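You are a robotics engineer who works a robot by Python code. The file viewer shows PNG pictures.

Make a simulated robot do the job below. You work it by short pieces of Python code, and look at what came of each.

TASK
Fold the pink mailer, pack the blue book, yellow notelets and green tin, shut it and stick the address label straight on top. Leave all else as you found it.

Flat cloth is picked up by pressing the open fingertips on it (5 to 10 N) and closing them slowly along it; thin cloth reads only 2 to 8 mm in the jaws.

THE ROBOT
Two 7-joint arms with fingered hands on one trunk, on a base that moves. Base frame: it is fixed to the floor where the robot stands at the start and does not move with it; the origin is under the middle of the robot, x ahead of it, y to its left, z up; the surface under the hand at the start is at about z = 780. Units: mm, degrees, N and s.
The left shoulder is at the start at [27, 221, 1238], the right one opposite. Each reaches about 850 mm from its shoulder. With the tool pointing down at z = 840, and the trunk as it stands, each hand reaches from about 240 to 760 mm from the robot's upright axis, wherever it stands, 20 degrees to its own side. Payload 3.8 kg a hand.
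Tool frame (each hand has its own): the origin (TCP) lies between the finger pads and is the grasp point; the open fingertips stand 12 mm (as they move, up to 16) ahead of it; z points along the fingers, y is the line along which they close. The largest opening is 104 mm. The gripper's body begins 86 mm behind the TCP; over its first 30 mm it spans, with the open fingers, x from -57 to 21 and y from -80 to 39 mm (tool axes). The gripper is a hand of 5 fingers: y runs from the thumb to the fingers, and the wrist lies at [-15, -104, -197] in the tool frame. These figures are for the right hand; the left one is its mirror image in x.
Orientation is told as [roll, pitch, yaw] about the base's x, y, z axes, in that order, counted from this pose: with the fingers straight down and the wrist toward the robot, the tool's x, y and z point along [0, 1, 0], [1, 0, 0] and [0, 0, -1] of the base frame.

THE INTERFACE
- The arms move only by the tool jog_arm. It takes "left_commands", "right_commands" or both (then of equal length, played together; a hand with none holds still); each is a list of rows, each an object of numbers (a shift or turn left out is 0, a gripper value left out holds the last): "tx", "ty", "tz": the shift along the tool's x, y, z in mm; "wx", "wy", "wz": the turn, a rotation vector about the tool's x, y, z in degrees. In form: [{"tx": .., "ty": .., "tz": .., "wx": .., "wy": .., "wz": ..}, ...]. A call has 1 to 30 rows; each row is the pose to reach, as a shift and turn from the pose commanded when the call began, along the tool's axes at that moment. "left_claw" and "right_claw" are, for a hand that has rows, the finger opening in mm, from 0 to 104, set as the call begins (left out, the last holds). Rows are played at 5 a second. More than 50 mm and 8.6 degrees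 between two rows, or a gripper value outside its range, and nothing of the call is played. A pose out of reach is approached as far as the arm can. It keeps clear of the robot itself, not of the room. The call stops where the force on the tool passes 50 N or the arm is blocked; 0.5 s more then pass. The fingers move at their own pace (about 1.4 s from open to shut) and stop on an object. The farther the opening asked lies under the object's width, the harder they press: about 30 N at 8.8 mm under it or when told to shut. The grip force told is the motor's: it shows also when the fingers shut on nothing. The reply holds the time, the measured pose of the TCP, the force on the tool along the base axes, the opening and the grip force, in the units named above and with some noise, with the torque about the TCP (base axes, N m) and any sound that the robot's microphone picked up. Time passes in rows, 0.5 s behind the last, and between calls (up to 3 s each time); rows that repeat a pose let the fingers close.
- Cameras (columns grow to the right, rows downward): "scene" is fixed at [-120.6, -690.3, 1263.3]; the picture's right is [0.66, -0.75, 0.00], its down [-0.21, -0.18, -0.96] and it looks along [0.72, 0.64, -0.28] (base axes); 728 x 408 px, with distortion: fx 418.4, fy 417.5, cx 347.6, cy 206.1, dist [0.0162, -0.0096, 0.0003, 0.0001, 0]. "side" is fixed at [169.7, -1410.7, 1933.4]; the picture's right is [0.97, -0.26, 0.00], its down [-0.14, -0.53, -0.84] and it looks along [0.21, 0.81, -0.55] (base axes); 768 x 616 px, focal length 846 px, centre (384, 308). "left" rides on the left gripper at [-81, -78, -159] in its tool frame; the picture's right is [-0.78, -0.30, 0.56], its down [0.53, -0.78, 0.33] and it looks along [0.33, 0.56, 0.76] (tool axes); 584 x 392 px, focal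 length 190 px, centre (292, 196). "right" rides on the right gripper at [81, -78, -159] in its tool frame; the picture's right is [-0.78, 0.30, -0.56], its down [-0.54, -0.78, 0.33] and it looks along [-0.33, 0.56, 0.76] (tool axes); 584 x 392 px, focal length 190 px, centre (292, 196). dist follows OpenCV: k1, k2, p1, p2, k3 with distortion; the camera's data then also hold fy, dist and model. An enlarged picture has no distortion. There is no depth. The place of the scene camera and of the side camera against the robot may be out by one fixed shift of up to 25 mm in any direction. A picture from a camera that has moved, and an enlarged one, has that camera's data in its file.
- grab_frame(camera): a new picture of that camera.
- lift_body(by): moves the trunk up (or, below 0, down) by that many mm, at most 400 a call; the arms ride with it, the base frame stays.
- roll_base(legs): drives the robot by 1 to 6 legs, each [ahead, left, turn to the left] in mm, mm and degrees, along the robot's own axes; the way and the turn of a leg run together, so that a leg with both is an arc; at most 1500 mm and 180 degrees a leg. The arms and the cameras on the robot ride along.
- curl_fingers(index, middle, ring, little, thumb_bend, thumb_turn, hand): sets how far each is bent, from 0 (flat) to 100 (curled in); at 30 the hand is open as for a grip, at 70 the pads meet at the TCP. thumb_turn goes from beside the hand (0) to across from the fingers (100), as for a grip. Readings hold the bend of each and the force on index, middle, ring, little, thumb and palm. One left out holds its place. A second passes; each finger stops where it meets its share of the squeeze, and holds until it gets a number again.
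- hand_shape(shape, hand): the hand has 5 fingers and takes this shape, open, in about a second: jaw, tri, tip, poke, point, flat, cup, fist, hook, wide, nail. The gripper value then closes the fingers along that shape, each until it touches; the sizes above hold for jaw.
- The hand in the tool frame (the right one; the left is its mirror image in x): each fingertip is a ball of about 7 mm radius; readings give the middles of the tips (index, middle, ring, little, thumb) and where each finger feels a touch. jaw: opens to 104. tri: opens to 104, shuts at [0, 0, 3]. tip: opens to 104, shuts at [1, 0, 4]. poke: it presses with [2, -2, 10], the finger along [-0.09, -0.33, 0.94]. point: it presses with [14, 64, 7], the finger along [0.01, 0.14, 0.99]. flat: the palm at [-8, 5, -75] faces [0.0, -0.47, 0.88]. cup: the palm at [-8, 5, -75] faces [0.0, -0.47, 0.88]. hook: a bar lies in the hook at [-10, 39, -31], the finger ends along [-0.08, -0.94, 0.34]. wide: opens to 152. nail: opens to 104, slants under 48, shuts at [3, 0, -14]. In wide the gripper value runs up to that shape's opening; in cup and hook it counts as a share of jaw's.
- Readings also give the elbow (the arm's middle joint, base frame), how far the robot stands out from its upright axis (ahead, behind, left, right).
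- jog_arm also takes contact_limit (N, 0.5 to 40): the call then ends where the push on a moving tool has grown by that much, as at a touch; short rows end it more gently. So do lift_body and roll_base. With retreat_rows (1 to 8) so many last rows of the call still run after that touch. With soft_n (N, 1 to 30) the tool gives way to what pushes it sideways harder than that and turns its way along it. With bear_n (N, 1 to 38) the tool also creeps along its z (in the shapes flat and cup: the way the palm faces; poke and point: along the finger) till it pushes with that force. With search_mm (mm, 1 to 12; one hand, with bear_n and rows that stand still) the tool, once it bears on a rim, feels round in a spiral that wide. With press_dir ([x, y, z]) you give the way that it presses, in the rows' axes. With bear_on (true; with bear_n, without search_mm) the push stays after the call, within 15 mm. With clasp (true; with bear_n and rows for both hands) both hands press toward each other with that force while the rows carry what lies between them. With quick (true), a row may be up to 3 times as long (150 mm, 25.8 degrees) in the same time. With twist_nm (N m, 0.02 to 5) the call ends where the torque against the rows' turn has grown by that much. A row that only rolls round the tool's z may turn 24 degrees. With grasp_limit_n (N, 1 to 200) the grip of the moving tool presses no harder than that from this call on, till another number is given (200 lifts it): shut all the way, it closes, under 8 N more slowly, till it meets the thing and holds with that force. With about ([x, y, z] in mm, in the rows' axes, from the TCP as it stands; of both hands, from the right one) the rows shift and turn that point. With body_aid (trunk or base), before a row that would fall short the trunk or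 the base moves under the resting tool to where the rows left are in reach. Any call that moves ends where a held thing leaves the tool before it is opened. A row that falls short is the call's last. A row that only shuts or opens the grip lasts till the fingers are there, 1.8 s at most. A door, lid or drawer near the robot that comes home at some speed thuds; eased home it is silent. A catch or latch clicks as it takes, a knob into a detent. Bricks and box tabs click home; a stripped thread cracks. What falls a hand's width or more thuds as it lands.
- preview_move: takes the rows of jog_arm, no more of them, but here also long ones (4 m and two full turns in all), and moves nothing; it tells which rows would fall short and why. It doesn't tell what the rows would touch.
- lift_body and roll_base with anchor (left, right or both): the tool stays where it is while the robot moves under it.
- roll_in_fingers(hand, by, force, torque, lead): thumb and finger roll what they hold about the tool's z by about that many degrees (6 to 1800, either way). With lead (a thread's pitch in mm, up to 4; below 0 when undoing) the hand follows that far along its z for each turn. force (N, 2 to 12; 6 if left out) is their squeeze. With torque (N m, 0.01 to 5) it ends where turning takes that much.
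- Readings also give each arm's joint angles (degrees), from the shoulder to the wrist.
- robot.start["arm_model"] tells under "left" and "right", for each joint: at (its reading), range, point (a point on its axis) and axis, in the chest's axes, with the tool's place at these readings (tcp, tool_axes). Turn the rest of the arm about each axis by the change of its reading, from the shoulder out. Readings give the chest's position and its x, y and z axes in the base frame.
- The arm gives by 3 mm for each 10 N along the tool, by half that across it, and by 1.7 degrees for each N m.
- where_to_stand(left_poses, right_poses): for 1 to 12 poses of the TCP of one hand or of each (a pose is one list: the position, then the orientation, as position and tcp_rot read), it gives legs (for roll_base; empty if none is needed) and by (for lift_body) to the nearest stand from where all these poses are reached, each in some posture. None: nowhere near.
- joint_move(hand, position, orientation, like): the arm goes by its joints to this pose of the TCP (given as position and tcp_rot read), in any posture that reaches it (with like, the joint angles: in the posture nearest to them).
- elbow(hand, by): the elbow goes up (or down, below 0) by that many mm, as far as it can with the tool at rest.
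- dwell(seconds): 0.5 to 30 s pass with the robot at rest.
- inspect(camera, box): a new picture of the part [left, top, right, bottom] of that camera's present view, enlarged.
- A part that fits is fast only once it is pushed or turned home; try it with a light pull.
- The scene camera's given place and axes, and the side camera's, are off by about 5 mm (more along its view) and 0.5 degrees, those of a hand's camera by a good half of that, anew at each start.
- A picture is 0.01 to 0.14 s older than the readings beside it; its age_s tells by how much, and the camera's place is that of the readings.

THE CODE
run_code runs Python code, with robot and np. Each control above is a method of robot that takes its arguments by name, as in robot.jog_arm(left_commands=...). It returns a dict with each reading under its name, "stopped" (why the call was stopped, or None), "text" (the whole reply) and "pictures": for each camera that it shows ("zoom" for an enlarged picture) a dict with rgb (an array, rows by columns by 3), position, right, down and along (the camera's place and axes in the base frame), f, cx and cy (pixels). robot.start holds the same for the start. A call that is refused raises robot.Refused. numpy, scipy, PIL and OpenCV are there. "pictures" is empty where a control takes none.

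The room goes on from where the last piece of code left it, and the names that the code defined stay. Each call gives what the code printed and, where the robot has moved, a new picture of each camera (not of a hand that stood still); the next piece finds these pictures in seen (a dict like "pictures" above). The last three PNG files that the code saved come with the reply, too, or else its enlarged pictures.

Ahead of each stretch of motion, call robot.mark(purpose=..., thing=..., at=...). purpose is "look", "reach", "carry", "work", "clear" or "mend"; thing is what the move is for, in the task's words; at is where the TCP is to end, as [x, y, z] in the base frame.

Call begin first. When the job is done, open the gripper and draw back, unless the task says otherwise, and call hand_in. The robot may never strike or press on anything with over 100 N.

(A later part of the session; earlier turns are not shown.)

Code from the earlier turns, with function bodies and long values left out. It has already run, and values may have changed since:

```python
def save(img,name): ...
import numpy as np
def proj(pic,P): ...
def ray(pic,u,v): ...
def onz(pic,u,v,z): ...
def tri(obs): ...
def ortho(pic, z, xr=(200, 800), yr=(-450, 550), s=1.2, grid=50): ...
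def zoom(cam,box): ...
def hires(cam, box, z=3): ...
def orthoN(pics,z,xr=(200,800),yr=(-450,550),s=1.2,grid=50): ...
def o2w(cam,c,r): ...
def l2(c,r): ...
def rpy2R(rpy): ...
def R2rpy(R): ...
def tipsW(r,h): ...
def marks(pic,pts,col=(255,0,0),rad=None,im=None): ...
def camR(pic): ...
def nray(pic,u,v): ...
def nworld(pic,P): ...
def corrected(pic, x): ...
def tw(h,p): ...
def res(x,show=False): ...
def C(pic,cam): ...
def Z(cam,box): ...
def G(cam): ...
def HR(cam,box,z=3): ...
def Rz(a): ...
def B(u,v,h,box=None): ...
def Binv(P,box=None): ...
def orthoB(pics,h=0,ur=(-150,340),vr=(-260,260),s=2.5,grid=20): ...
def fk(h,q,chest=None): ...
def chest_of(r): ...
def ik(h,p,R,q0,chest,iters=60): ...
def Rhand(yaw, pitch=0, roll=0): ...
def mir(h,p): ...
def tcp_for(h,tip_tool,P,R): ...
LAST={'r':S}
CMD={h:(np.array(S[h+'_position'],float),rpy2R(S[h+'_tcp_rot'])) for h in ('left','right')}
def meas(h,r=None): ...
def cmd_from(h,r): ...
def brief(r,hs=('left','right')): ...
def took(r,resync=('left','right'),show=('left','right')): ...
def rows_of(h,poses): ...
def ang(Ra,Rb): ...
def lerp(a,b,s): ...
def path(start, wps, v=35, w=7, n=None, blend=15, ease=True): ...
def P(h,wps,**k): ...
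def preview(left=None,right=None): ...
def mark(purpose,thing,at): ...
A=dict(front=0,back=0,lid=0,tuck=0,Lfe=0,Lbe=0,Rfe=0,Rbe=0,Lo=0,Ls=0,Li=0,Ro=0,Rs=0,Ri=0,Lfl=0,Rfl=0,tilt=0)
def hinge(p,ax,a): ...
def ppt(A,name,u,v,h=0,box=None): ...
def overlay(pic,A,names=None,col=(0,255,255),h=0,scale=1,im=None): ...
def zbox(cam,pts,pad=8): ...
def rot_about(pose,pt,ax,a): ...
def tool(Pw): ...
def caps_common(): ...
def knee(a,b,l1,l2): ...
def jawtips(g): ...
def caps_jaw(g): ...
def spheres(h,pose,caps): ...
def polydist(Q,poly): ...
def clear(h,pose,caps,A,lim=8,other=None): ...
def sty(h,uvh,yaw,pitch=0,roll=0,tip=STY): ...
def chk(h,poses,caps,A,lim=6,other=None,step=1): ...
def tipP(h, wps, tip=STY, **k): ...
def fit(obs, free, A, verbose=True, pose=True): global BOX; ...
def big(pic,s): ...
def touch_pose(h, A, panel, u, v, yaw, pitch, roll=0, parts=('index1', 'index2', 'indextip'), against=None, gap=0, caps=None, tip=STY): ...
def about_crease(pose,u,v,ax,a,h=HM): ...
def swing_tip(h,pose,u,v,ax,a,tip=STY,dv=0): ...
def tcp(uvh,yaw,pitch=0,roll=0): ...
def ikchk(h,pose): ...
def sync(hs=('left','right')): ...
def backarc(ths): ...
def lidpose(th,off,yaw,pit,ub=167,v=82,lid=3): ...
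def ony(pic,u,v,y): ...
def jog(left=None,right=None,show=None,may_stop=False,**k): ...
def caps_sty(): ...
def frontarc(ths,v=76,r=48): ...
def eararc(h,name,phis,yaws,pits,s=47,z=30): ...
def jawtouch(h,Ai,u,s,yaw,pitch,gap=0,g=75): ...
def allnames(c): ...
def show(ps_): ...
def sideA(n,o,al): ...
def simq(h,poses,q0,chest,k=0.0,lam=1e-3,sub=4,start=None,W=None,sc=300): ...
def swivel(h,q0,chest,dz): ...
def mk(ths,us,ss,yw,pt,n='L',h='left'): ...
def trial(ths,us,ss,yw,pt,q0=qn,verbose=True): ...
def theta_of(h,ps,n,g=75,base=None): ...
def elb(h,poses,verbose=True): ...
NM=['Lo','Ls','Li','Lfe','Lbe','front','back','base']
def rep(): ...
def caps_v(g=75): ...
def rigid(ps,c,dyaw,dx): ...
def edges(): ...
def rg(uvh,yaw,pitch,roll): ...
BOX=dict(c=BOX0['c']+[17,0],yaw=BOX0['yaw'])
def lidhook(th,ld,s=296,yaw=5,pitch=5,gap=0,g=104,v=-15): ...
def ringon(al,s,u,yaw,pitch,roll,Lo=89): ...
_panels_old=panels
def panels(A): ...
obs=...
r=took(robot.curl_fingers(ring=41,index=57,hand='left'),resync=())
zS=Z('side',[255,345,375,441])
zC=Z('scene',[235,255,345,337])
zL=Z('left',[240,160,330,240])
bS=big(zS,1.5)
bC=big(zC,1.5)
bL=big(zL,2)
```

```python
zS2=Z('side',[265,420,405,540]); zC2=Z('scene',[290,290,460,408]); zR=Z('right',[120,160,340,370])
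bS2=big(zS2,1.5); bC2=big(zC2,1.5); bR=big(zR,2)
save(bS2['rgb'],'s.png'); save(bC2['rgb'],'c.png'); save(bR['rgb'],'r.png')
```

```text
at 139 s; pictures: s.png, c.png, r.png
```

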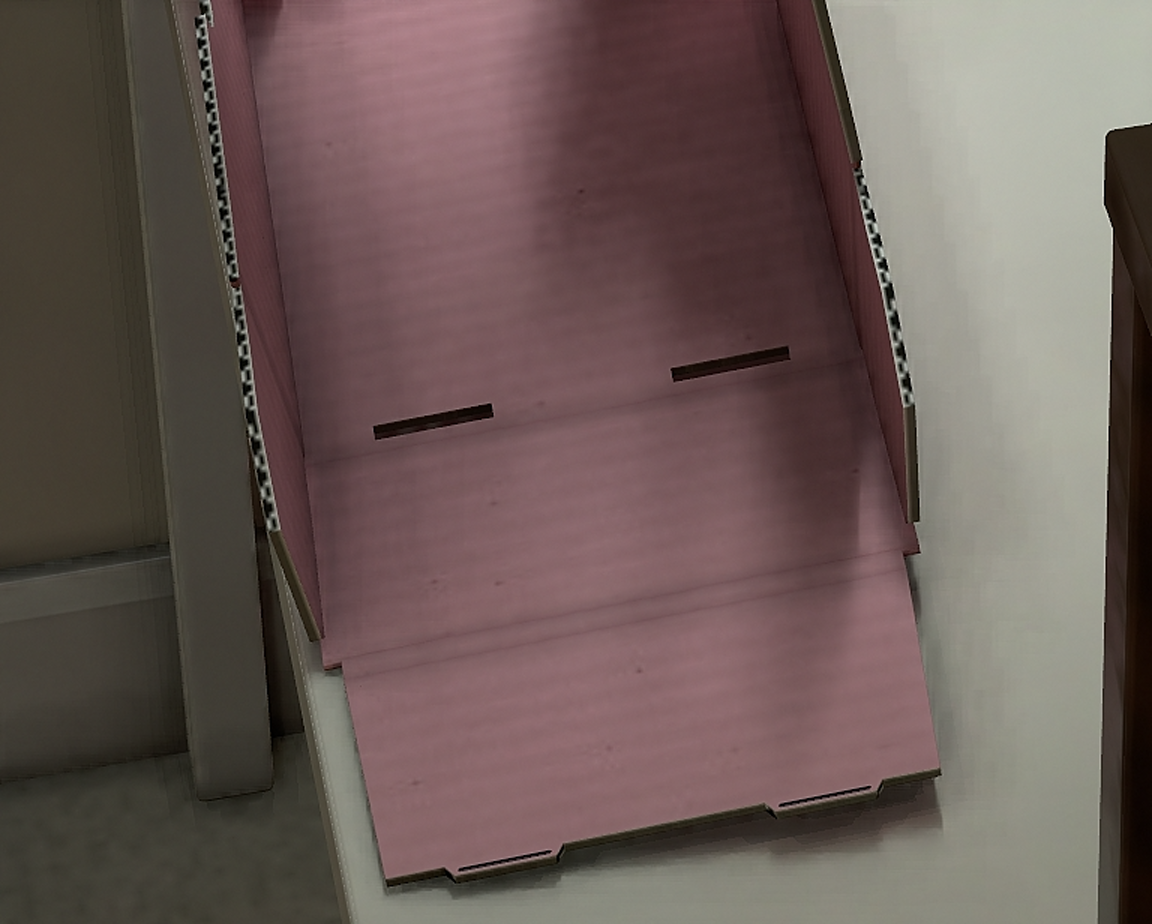

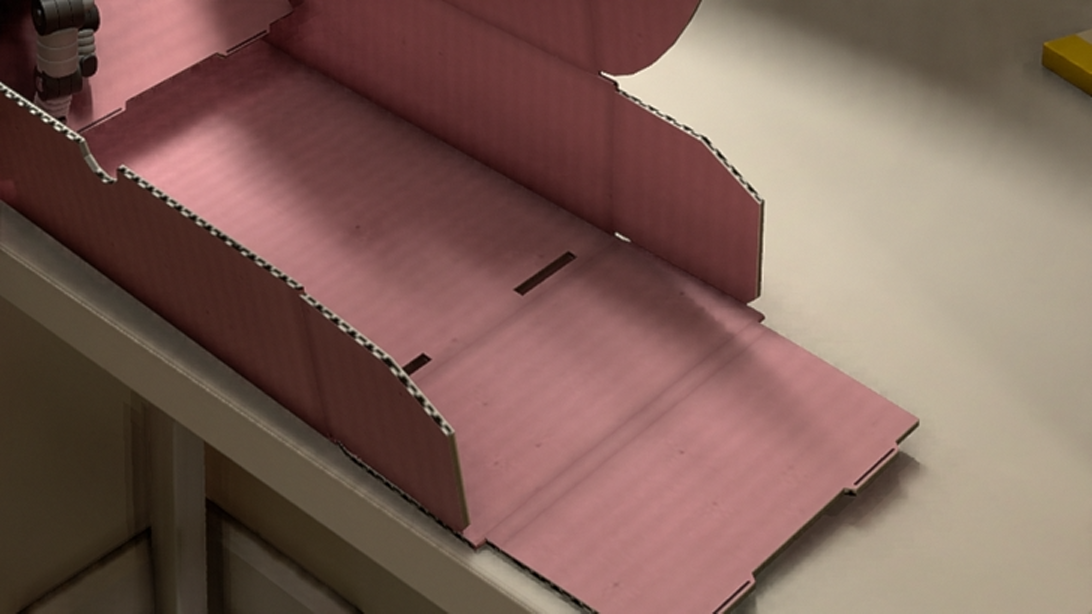

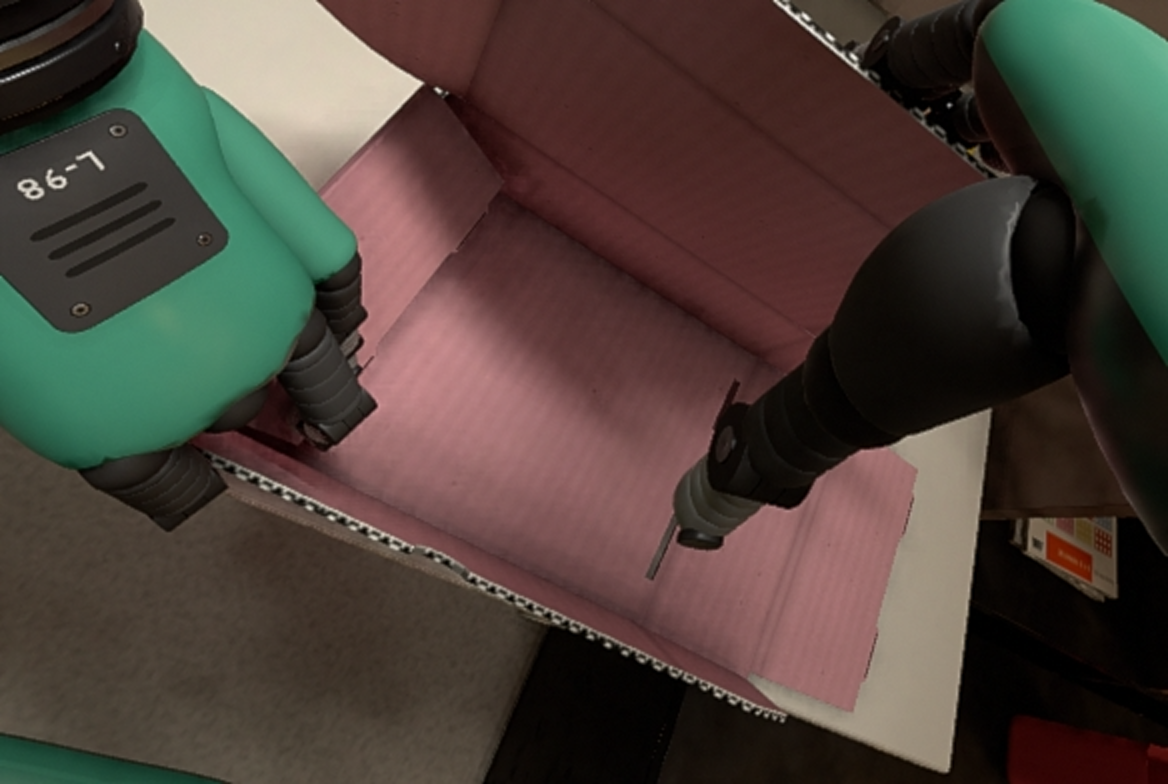

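```python
obs=[(bS2,386,880,'Ri',-63.5,-238.8,0),(bS2,941,769,'Ri',63.5,-238.8,0),(bS2,324,666,'Ro',-70.5,-171.5,0),(bS2,920,550,'Ro',70.5,-171.5,0),(bC2,919,419,'Ri',63.5,-238.8,0),(bC2,765,317,'Ro',70.5,-171.5,0),(bC2,474,543,'Ro',-70.5,-171.5,0),(bR,917,468,'Ri',63.5,-238.8,0),(bR,853,711,'Ri',-63.5,-238.8,0),
 (bS2,238,283,'front',-132.3,-105.3,0),(bC2,305,286,'front',-132.3,-105.3,0),(bC,519,461,'front',-132.3,10,0),(bC,574,499,'front',-132.3,-10,0),(bL,579,457,'front',-132.3,105.3,-3),(bS,262,378,'front',-132.3,105.3,0),
 (bS2,856,165,'back',131.7,-105.3,0),(bC2,614,83,'back',131.7,-105.3,0),(bC,740,115,'back',131.7,105.3,0),(bS,981,358,'lid',266,-96.5,0),
 (bS,356,613,'Li',-63.5,238.8,-3),(bS,953,505,'Li',63.5,238.8,-3),(bC,818,277,'Li',63.5,238.8,-3),(bS,912,216,'Li',66.7,177,-3),(bC,711,99,'Li',66.7,177,-3),(bC,719,343,'Li',26,241.5,-3),(bS,777,551,'Li',26,241.5,-3),(bS,540,596,'Li',-26,241.5,-3),(bR,504,181,'Li',63.5,238.8,-3),
 (bL,800,652,'Lo',-70.5,108.5,-3),(bL,556,541,'Lo',-70.5,171.5,-3),(bC,349,510,'base',-70.5,107.3,-2),(bL,460,379,'Li',-63.5,238.8,-3)]
fit(obs,['front','back','Lo','Ls','Li','lid','rx','ry'],A)
a0=dict(A,rx=0,ry=0)
for n,u,v in (('Lfe',-127.5,144),('Lfe',-130,105.3),('Lbe',127,144),('Lo',0,171.5),('Li',0,177),('Li',0,238.8)): print(n,u,v,Binv(ppt(a0,n,u,v)).round(1))
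Tb=panels(A)['base'][0]
def inbox(Pw): 
    Tb=panels(A)['base'][0]; return (Binv(Pw)-Tb[:3,3])@Tb[:3,:3]
print(inbox(tipsW(LAST['r'],'left')).round(1))
r=LAST['r']; pp,RR=meas('left'); print([None if t is None else inbox(pp+RR@np.array(t)).round(1) for t in r['left_touch']])
save(overlay(bL,A,names=NM),'l.png'); save(overlay(bS,A,names=NM),'s.png')
```

```text
c [ 382.3 -187.1] yaw -4.36 {'front': np.float64(83.5), 'back': np.float64(85.7), 'Lo': np.float64(85.7), 'Ls': np.float64(22.3), 'Li': np.float64(114.0), 'lid': np.float64(8.9), 'rx': np.float64(-0.3), 'ry': np.float64(5.2)} err [0.3 0.6 0.6 1.1 0.2 1.1 0.4 0.9 2.  1.5 0.2 1.  0.9 2.  1.  0.9 1.3 0.8
 0.4 0.4 1.2 0.6 1.8 0.9 0.9 1.5 0.6 1.5 2.2 0.5 1.6 0.8]
Lfe -127.5 144 [-37.1 103.8  61. ]
Lfe -130 105.3 [-75.9 103.8  59.1]
Lbe 127 144 [ 34.7 103.8  59.2]
Lo 0 171.5 [  0.  110.6  62.6]
Li 0 177 [  0.  111.4  66.6]
Li 0 238.8 [-0.  65.5 25.2]
[[-84.4  86.2  37.6]
 [-50.9 122.4 101.7]
 [-54.   65.7  38.4]
 [-37.2  68.2  50.5]
 [-64.9 117.4  46.6]]
[array([-78.1,  81.4,  61.2]), array([-59.1, 111.7,  70.8]), array([-54.7,  69.6,  35.4]), None, array([-65.2, 112.3,  47.3])]
at 139 s; pictures: l.png, s.png
```

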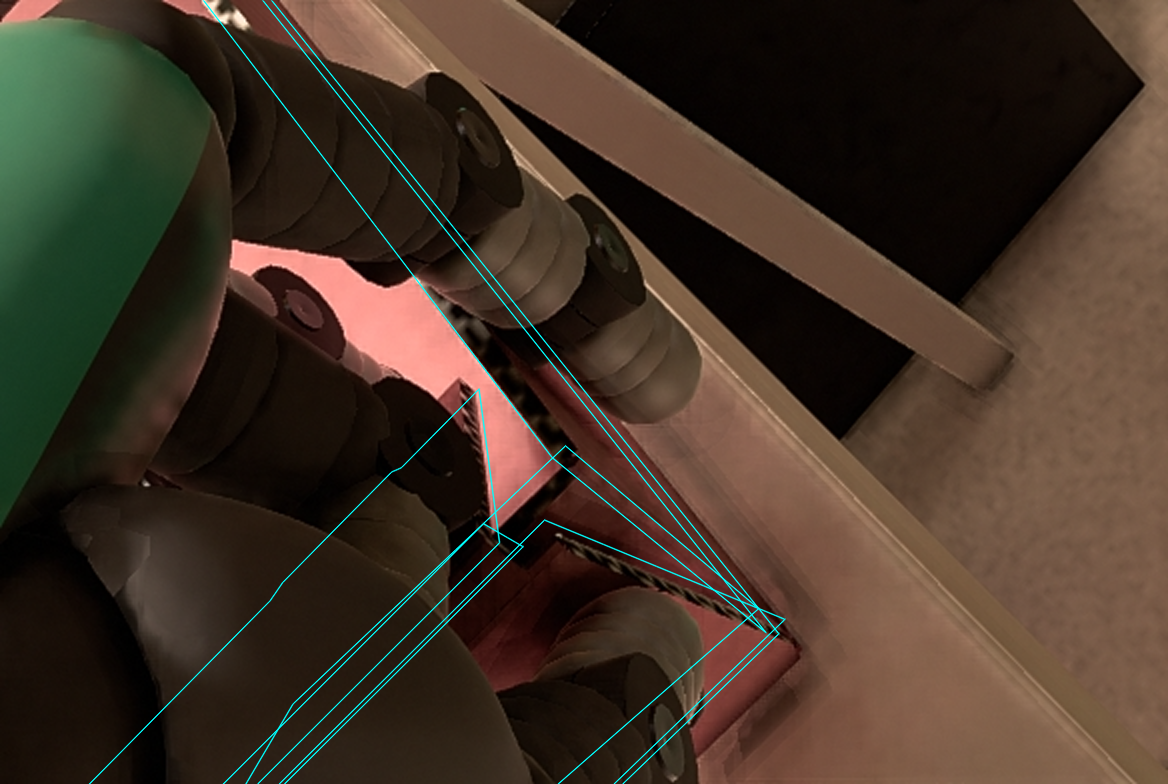

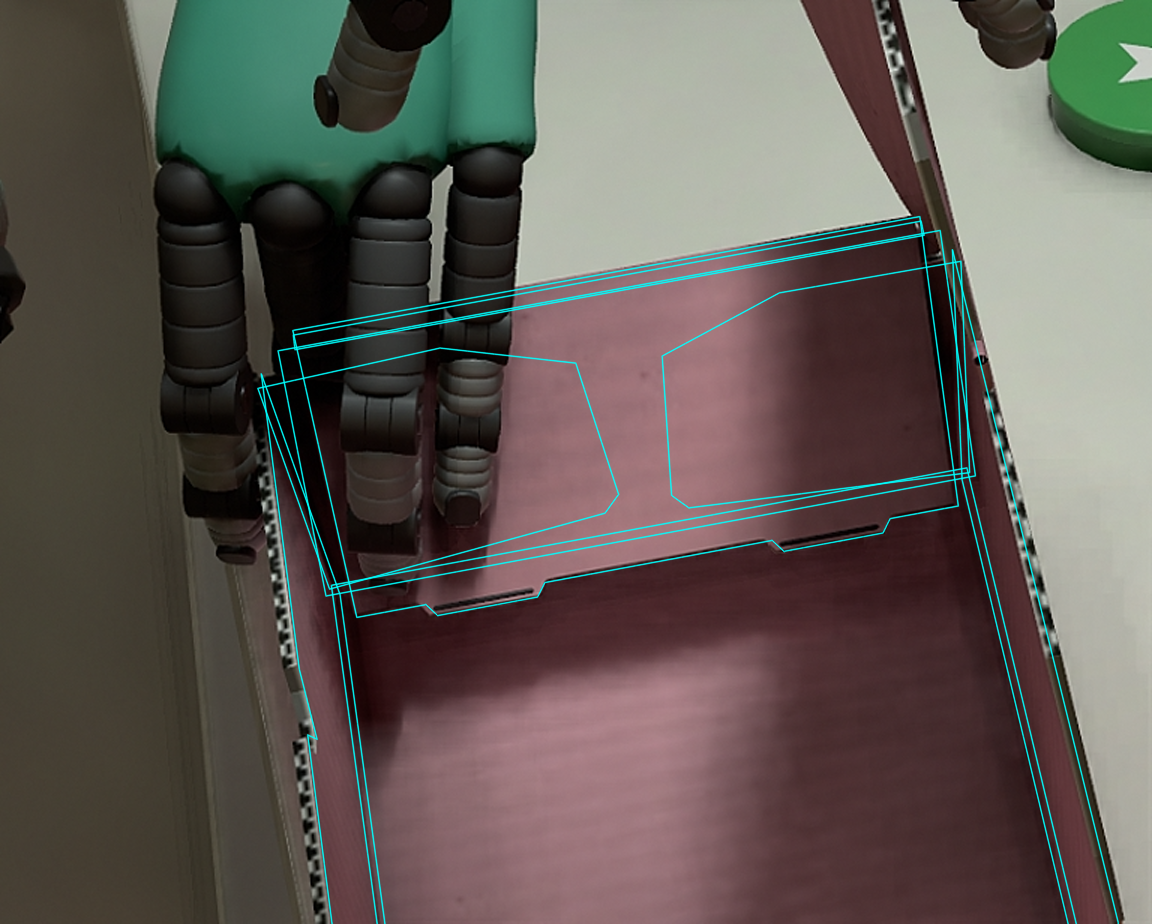

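```python
r=took(robot.curl_fingers(index=55,hand='left'),resync=()); print(r['left_bend'],inbox(tipsW(r,'left')).round(1),r['left_touch'],r['left_fingertips'])
zS=Z('side',[255,345,375,441]); zC=Z('scene',[235,255,345,337]); zL=Z('left',[240,160,330,240])
bS=big(zS,1.5); bC=big(zC,1.5); bL=big(zL,2)
save(overlay(bL,A,names=NM),'l.png'); save(overlay(bS,A,names=NM),'s.png'); save(overlay(bC,A,names=NM),'c.png')
```

```text
t 142.7 stopped: None
  left p [320.6, -57.9, 826.7] uvh [-71.3 124.2  43.1] rot [0.2, 4.9, -109.7] F [-0.5, 1.2, 2.0] gap 14.3 grip 5.9 ff [0.5, 6.1, 1.1, 0.0, 4.6, 0.1] q [32, 24, -37, 88, 66, -90, -75]
  right p [379.4, -195.1, 1007.0] uvh [ -2.2  -8.2 223.4] rot [-0.1, -5.1, 0.2] F [0.6, -0.3, 0.5] gap 99.0 grip 0.0 ff [0.4, 0.0, 0.0, 0.0, 0.0, 0.1] q [71, 39, -75, 120, 35, -88, 74]
  | stops so far: 1
[50.0, 100.0, 36.0, 42.0, 78.0, 100.0] [[-82.4  95.1  37.7]
 [-52.1 123.6 102. ]
 [-54.4  66.4  39.4]
 [-37.1  68.3  50.8]
 [-64.8 117.4  46.9]] [[-0.1, 36.4, -19.0], [7.9, 5.2, -30.7], [27.2, 49.7, 3.2], None, [4.7, 10.6, -3.4]] [[-6.4, 32.2, 5.0], [9.7, -7.6, -58.4], [27.9, 52.1, -1.0], [43.1, 44.9, -13.3], [3.8, 5.5, -3.4]]
at 143 s; pictures: scene, left, side, l.png, s.png, c.png
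```

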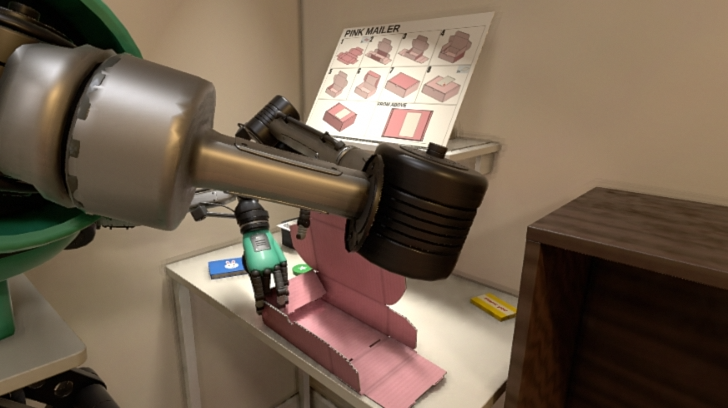

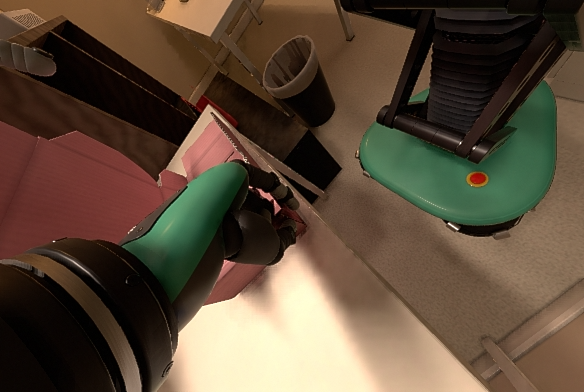

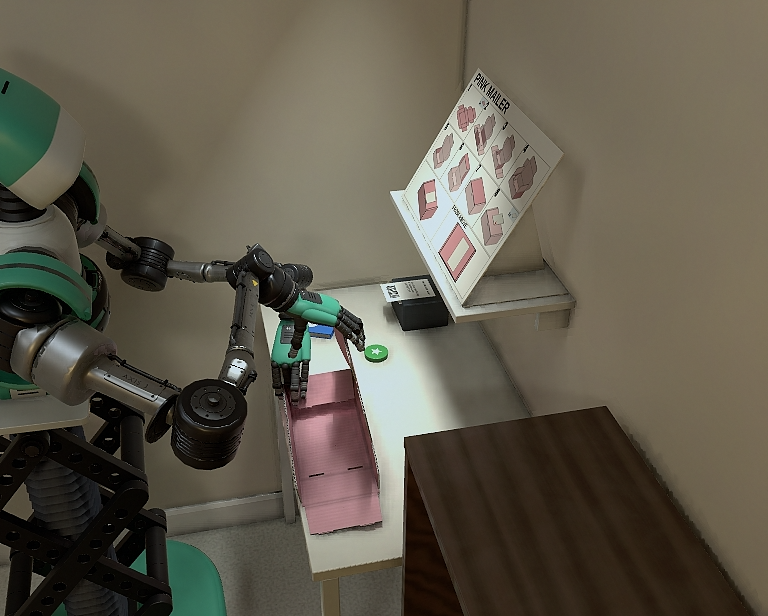

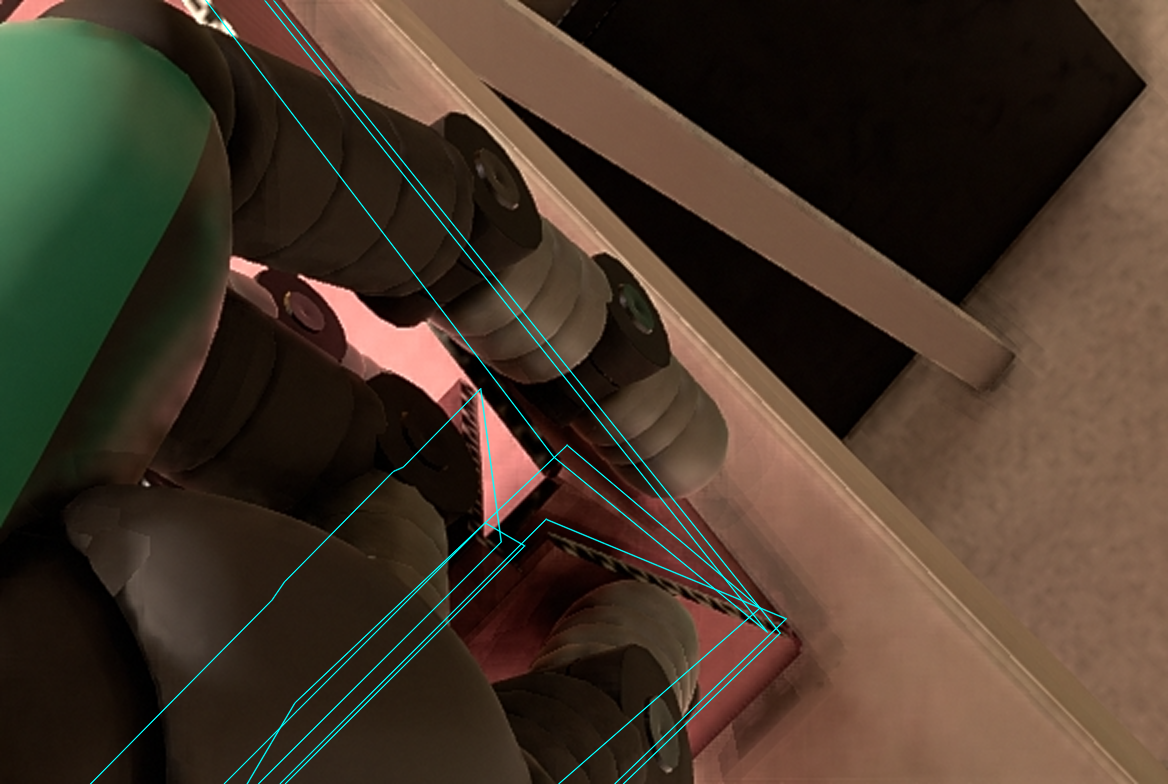

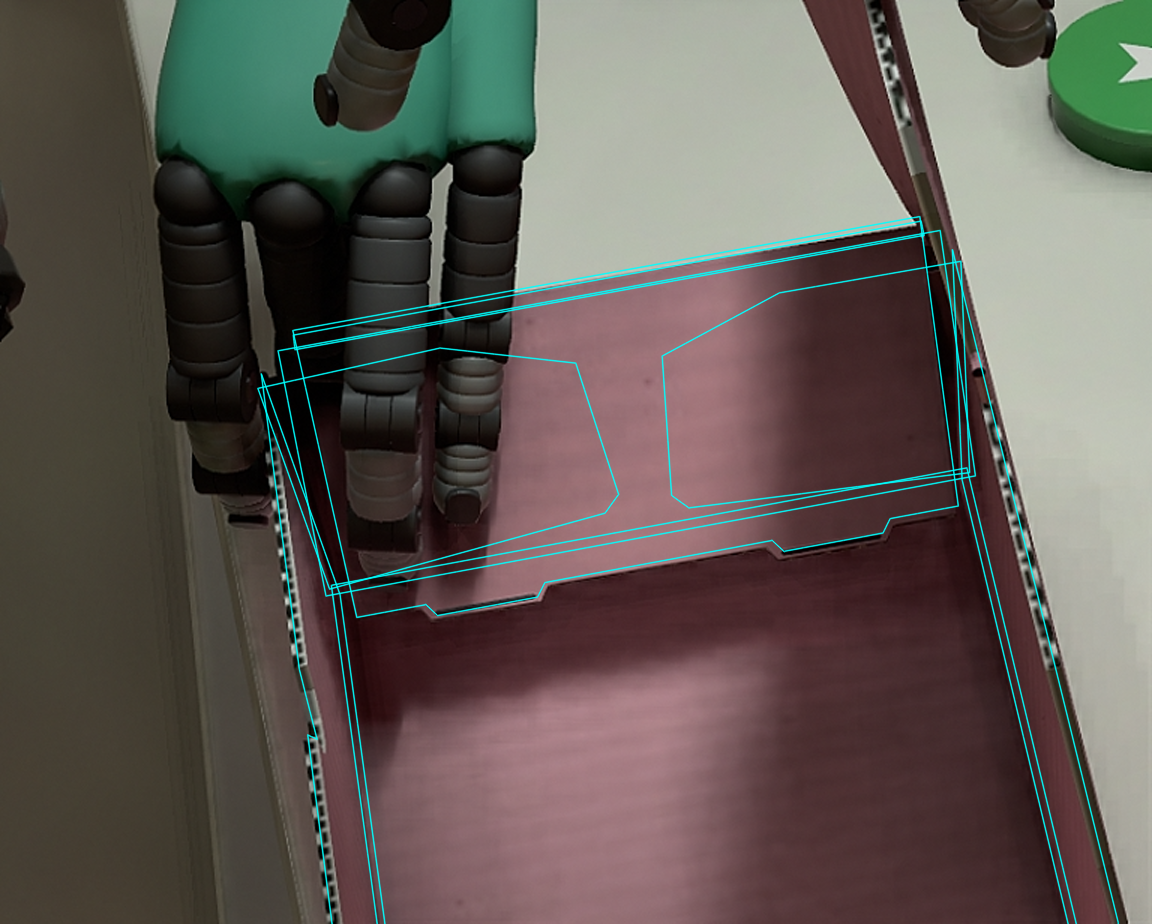

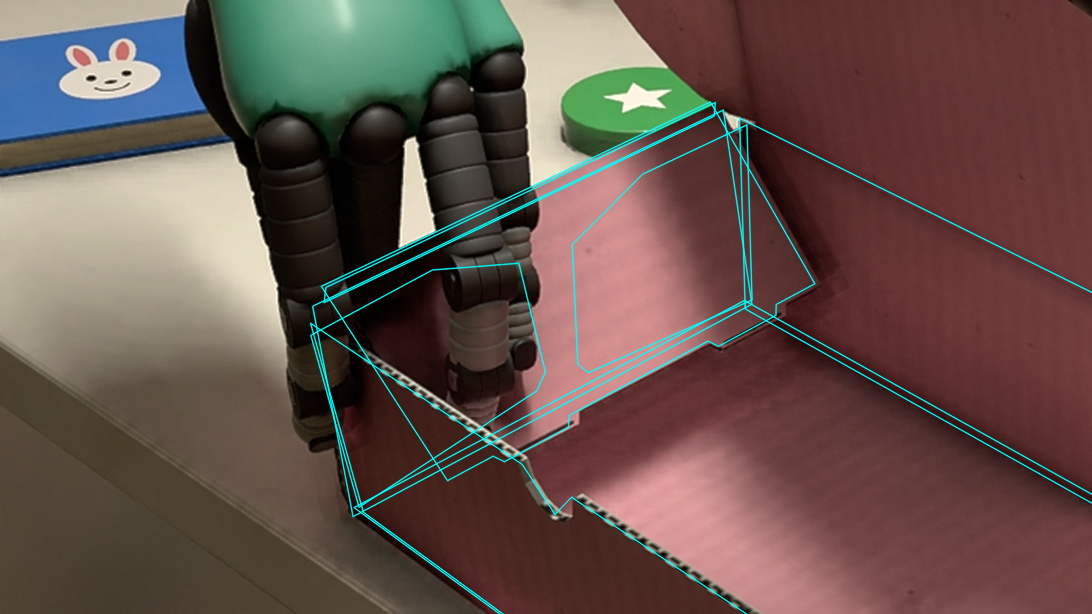

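```python
sync()
Qb=Rz(BOX['yaw']); uax=Qb@np.array([1,0,0.]); vax=Qb@np.array([0,1,0.])
th=tipsW(LAST['r'],'left')[4]
def step(s1,s2):
    ps=rot_about(CMD['left'],th,uax,12*s2)      # top of the hand toward -v
    ps=(ps[0]+(-5*vax+np.array([0,0,-6.]))*s2,ps[1])
    return rot_about(ps,B(-70,0,-3),vax,4.8*s1)
ls=[step(a,b) for a,b in ((0.25,0.05),(0.55,0.2),(0.85,0.4),(1,0.62),(1,0.83),(1,1))]
tl=np.array(LAST['r']['left_fingertips'])
for ps in (CMD['left'],ls[-1]): print(Binv(ps[0]+np.vstack([tl,[8,6,-30]])@ps[1].T).round(1),R2rpy(ps[1]).round(1))
pr,Rr_=CMD['right']; rs=[(pr+uax*8*s-vax*2*s,Rr_) for s in (0.3,0.65,0.9,1,1,1)]
o=elb('left',ls)
mark('work','left side wall of the pink mailer',ls[-1][0])
r=jog(left=ls,right=rs,show=['left','right'])
A.update(rx=0,ry=0,Lo=90,Ls=70,Li=76,front=86,back=87)
print(r['left_bend'],inbox(tipsW(r,'left')).round(1),r['left_touch'])
zS=Z('side',[255,345,375,441]); zC=Z('scene',[235,255,345,337]); zL=Z('left',[240,160,330,240])
bS=big(zS,1.5); bC=big(zC,1.5); bL=big(zL,2)
save(bL['rgb'],'l.png'); save(overlay(bS,A,names=NM),'s.png'); save(bC['rgb'],'c.png')
```

```text
[[-86.4  94.6  34.1]
 [-61.9 123.4 100.7]
 [-58.6  66.   38.3]
 [-42.3  67.9  51.2]
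 [-69.8 116.9  44.8]
 [-66.4 113.1  71.2]] [   0.     5.  -109.5]
[[-84.1  92.6  24.8]
 [-53.8 106.9  93.7]
 [-56.5  63.7  20.7]
 [-39.2  62.9  32.3]
 [-66.3 112.2  38.5]
 [-60.9 103.   63.2]] [  -8.    15.2 -111.4]
left elbow x 83.0 109.0 y 154.0 178.0 z 1009.0 1020.0 q end [ 39.  18. -44.  81.  60. -96. -68.] margin [ 99.  41. 103.  57.  98.  19.  98.]
t 144.4 stopped: None
  left p [325.1, -63.2, 826.1] uvh [-66.4 119.2  42.5] rot [-7.2, 14.5, -111.1] F [-0.3, 5.0, 16.1] gap 14.5 grip 10.8 ff [0.0, 9.5, 3.3, 0.1, 8.2, 0.0] q [39, 18, -44, 82, 60, -96, -68]
  right p [386.9, -197.1, 1010.3] uvh [  5.4  -9.6 226.7] rot [-0.1, -5.1, 0.2] F [1.8, 0.2, 1.0] gap 99.8 grip 0.1 ff [1.3, 0.1, 0.1, 0.0, 0.0, 0.1] q [71, 39, -74, 118, 35, -87, 73]
  | left joints allow a turn about the tool's z of: [70.0, -170.0]
  | right joints allow a turn about the tool's z of: [100.0, -230.0]
  | stops so far: 1
[51.0, 100.0, 37.0, 42.0, 77.0, 100.0] [[-81.1  93.5  31.1]
 [-50.  109.6  99. ]
 [-53.5  64.2  28.7]
 [-37.   62.9  38.8]
 [-65.4 114.2  44. ]] [None, [8.8, 5.2, -28.5], [27.2, 49.2, 3.5], None, [4.2, 8.3, -4.7]]
at 144 s; pictures: scene, right, left, side, l.png, s.png, c.png
```

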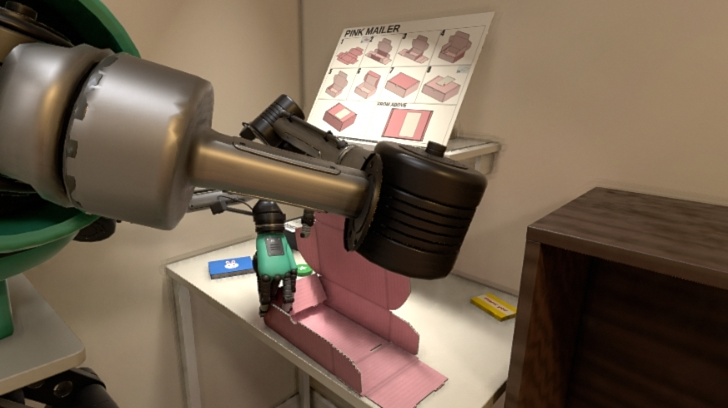

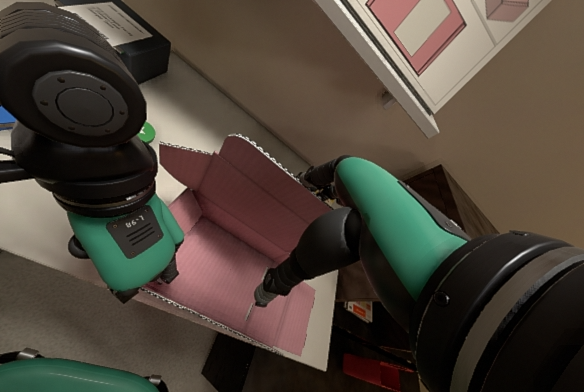

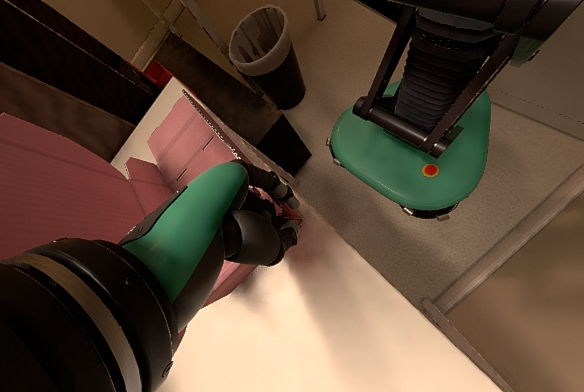

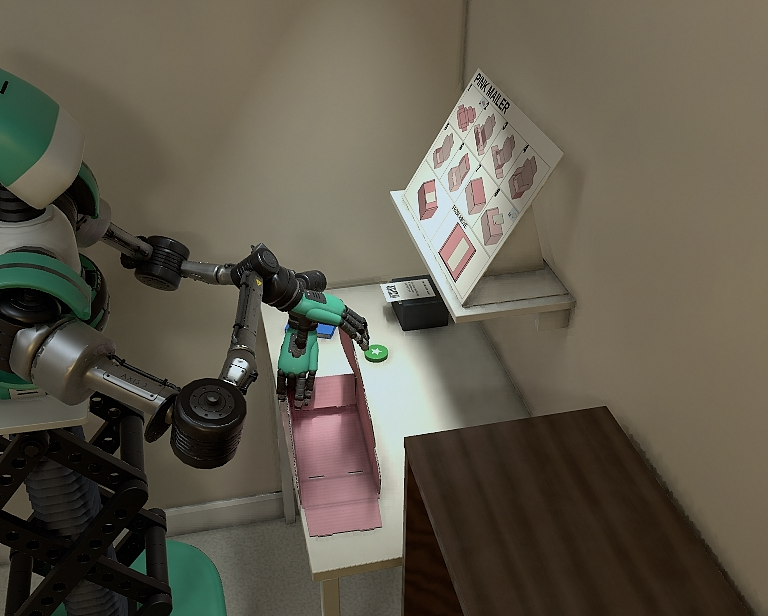

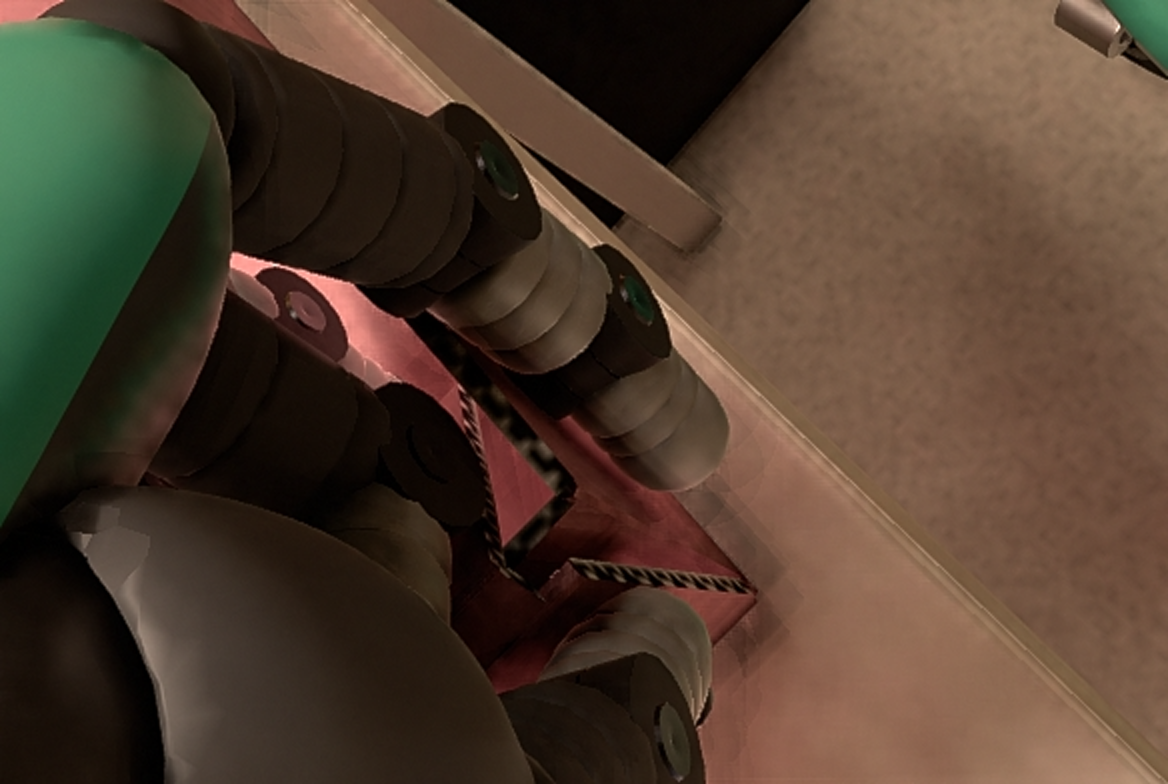

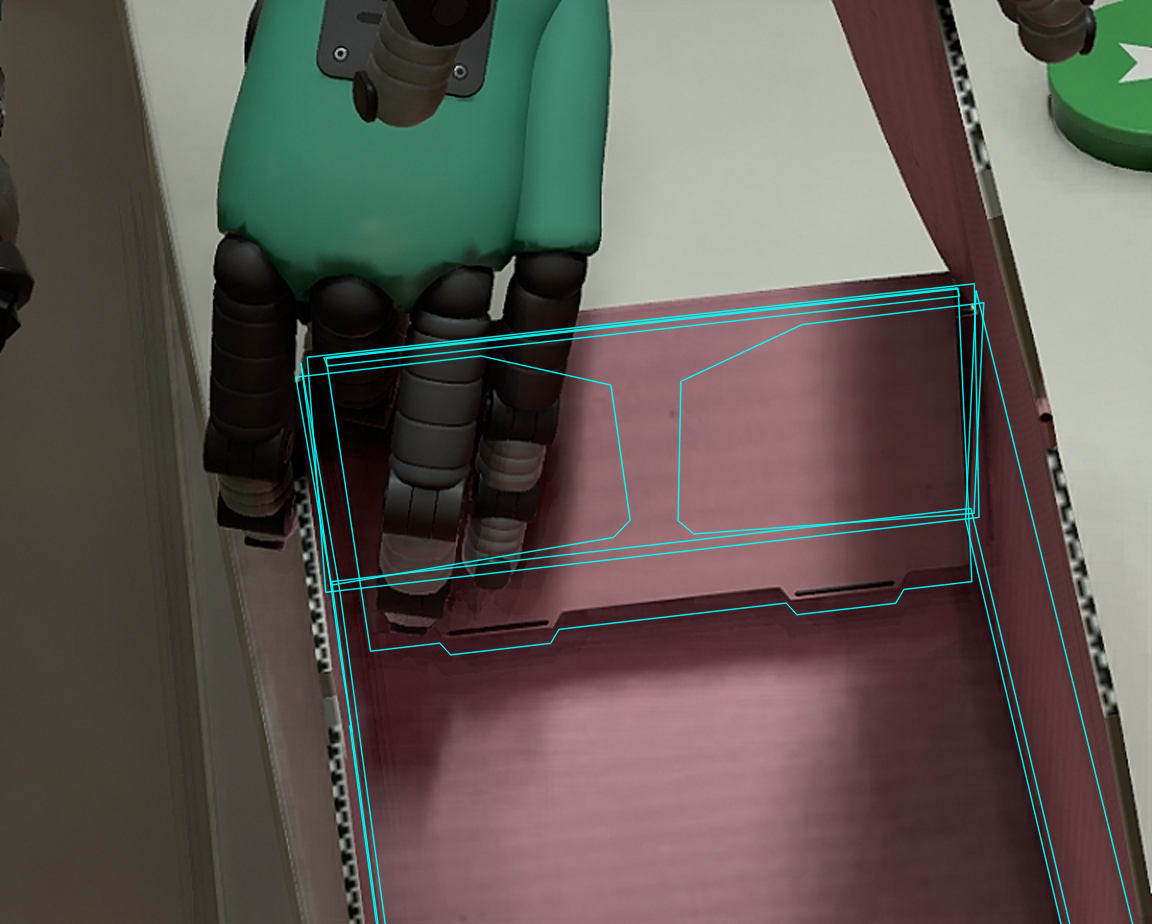

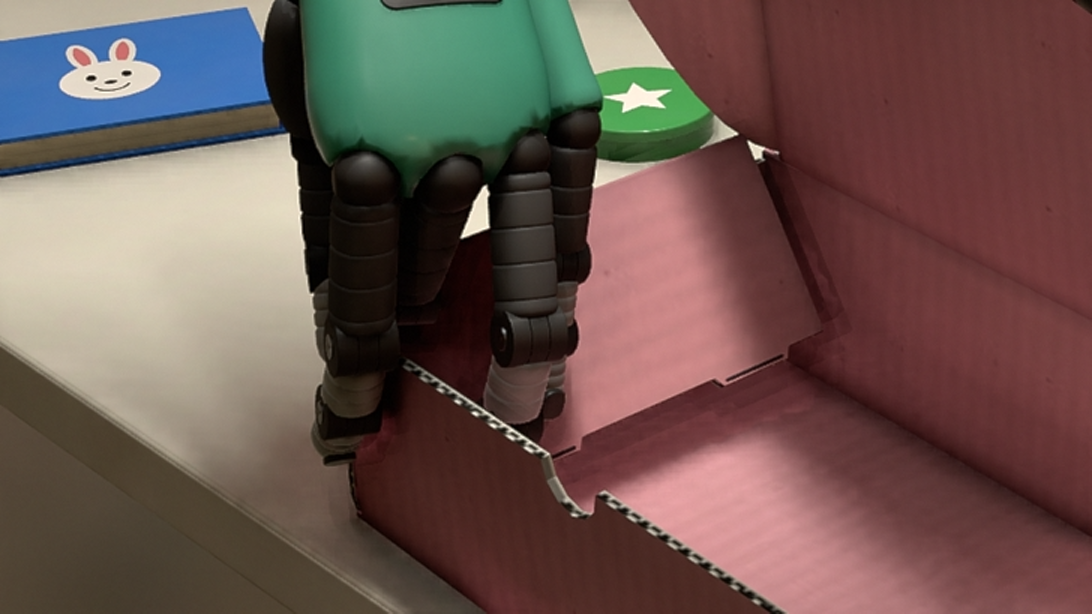

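```python
zL2=Z('left',[262,190,312,232]); bL2=big(zL2,2)
obs=[(bS,963,566,'Li',63.5,238.8,-3),(bC,824,329,'Li',63.5,238.8,-3),(bS,947,271,'Li',66.7,177,-3),(bC,742,135,'Li',66.7,177,-3),(bC,723,387,'Li',26,241.5,-3),(bS,792,602,'Li',26,241.5,-3),(bS,555,629,'Li',-26,241.5,-3),
 (bC,552,455,'front',-132.3,10,0),(bC,605,491,'front',-132.3,-10,0),(bL,580,490,'front',-132.3,105.3,-3),(bC,765,151,'back',131.7,105.3,0),(bS,1045,415,'lid',266,-96.5,0),(bL,757,595,'Lo',-70.5,108.5,-3),(bL,570,570,'Lo',-70.5,171.5,-3),(bC,359,514,'base',-70.5,107.3,-2)]
zS2=Z('side',[265,420,405,540]); bS2=big(zS2,1.5)
A.update(rx=0,ry=0); fit(obs,['front','back','Lo','Ls','Li','lid'],A); rep()
r=LAST['r']; pp,RR=meas('left'); print([None if t is None else inbox(pp+RR@np.array(t)).round(1) for t in r['left_touch']])
save(bL2['rgb'],'l0.png'); save(overlay(bL2,A,names=NM,h=-1.5),'l.png'); save(overlay(bS2,A),'s.png')
```

```text
c [ 381.7 -189.8] yaw -4.44 {'front': np.float64(85.4), 'back': np.float64(84.9), 'Lo': np.float64(87.0), 'Ls': np.float64(36.1), 'Li': np.float64(108.6), 'lid': np.float64(12.9)} err [2.  1.1 2.  1.  0.6 1.2 1.2 0.6 1.4 1.1 0.4 0.5 1.3 1.  1.4]
Lfe -127.5 144 [-35.2 103.8  59.9]
Lfe -114 170 [ -8.1 103.8  48.6]
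Lbe 127 144 [ 35.6 103.8  59.7]
Lbe 114 169.5 [  9.  103.8  49. ]
Lo 0 171.5 [  0.  109.2  62.7]
Li 0 177 [ -0.  108.8  66.3]
Li 0 238.8 [-0.  70.6 17.8]
[[-80.9 212.5  11.8]
 [-49.8 149.2 -17.6]
 [-53.3 232.5  -9.8]
 [-36.7 225.4 -16.9]
 [-65.2 189.6  20. ]]
[None, array([-57.9, 107. ,  67.5]), array([-54. ,  70.2,  23.5]), None, array([-64.3, 111.8,  44.4])]
at 144 s; pictures: l0.png, l.png, s.png
```

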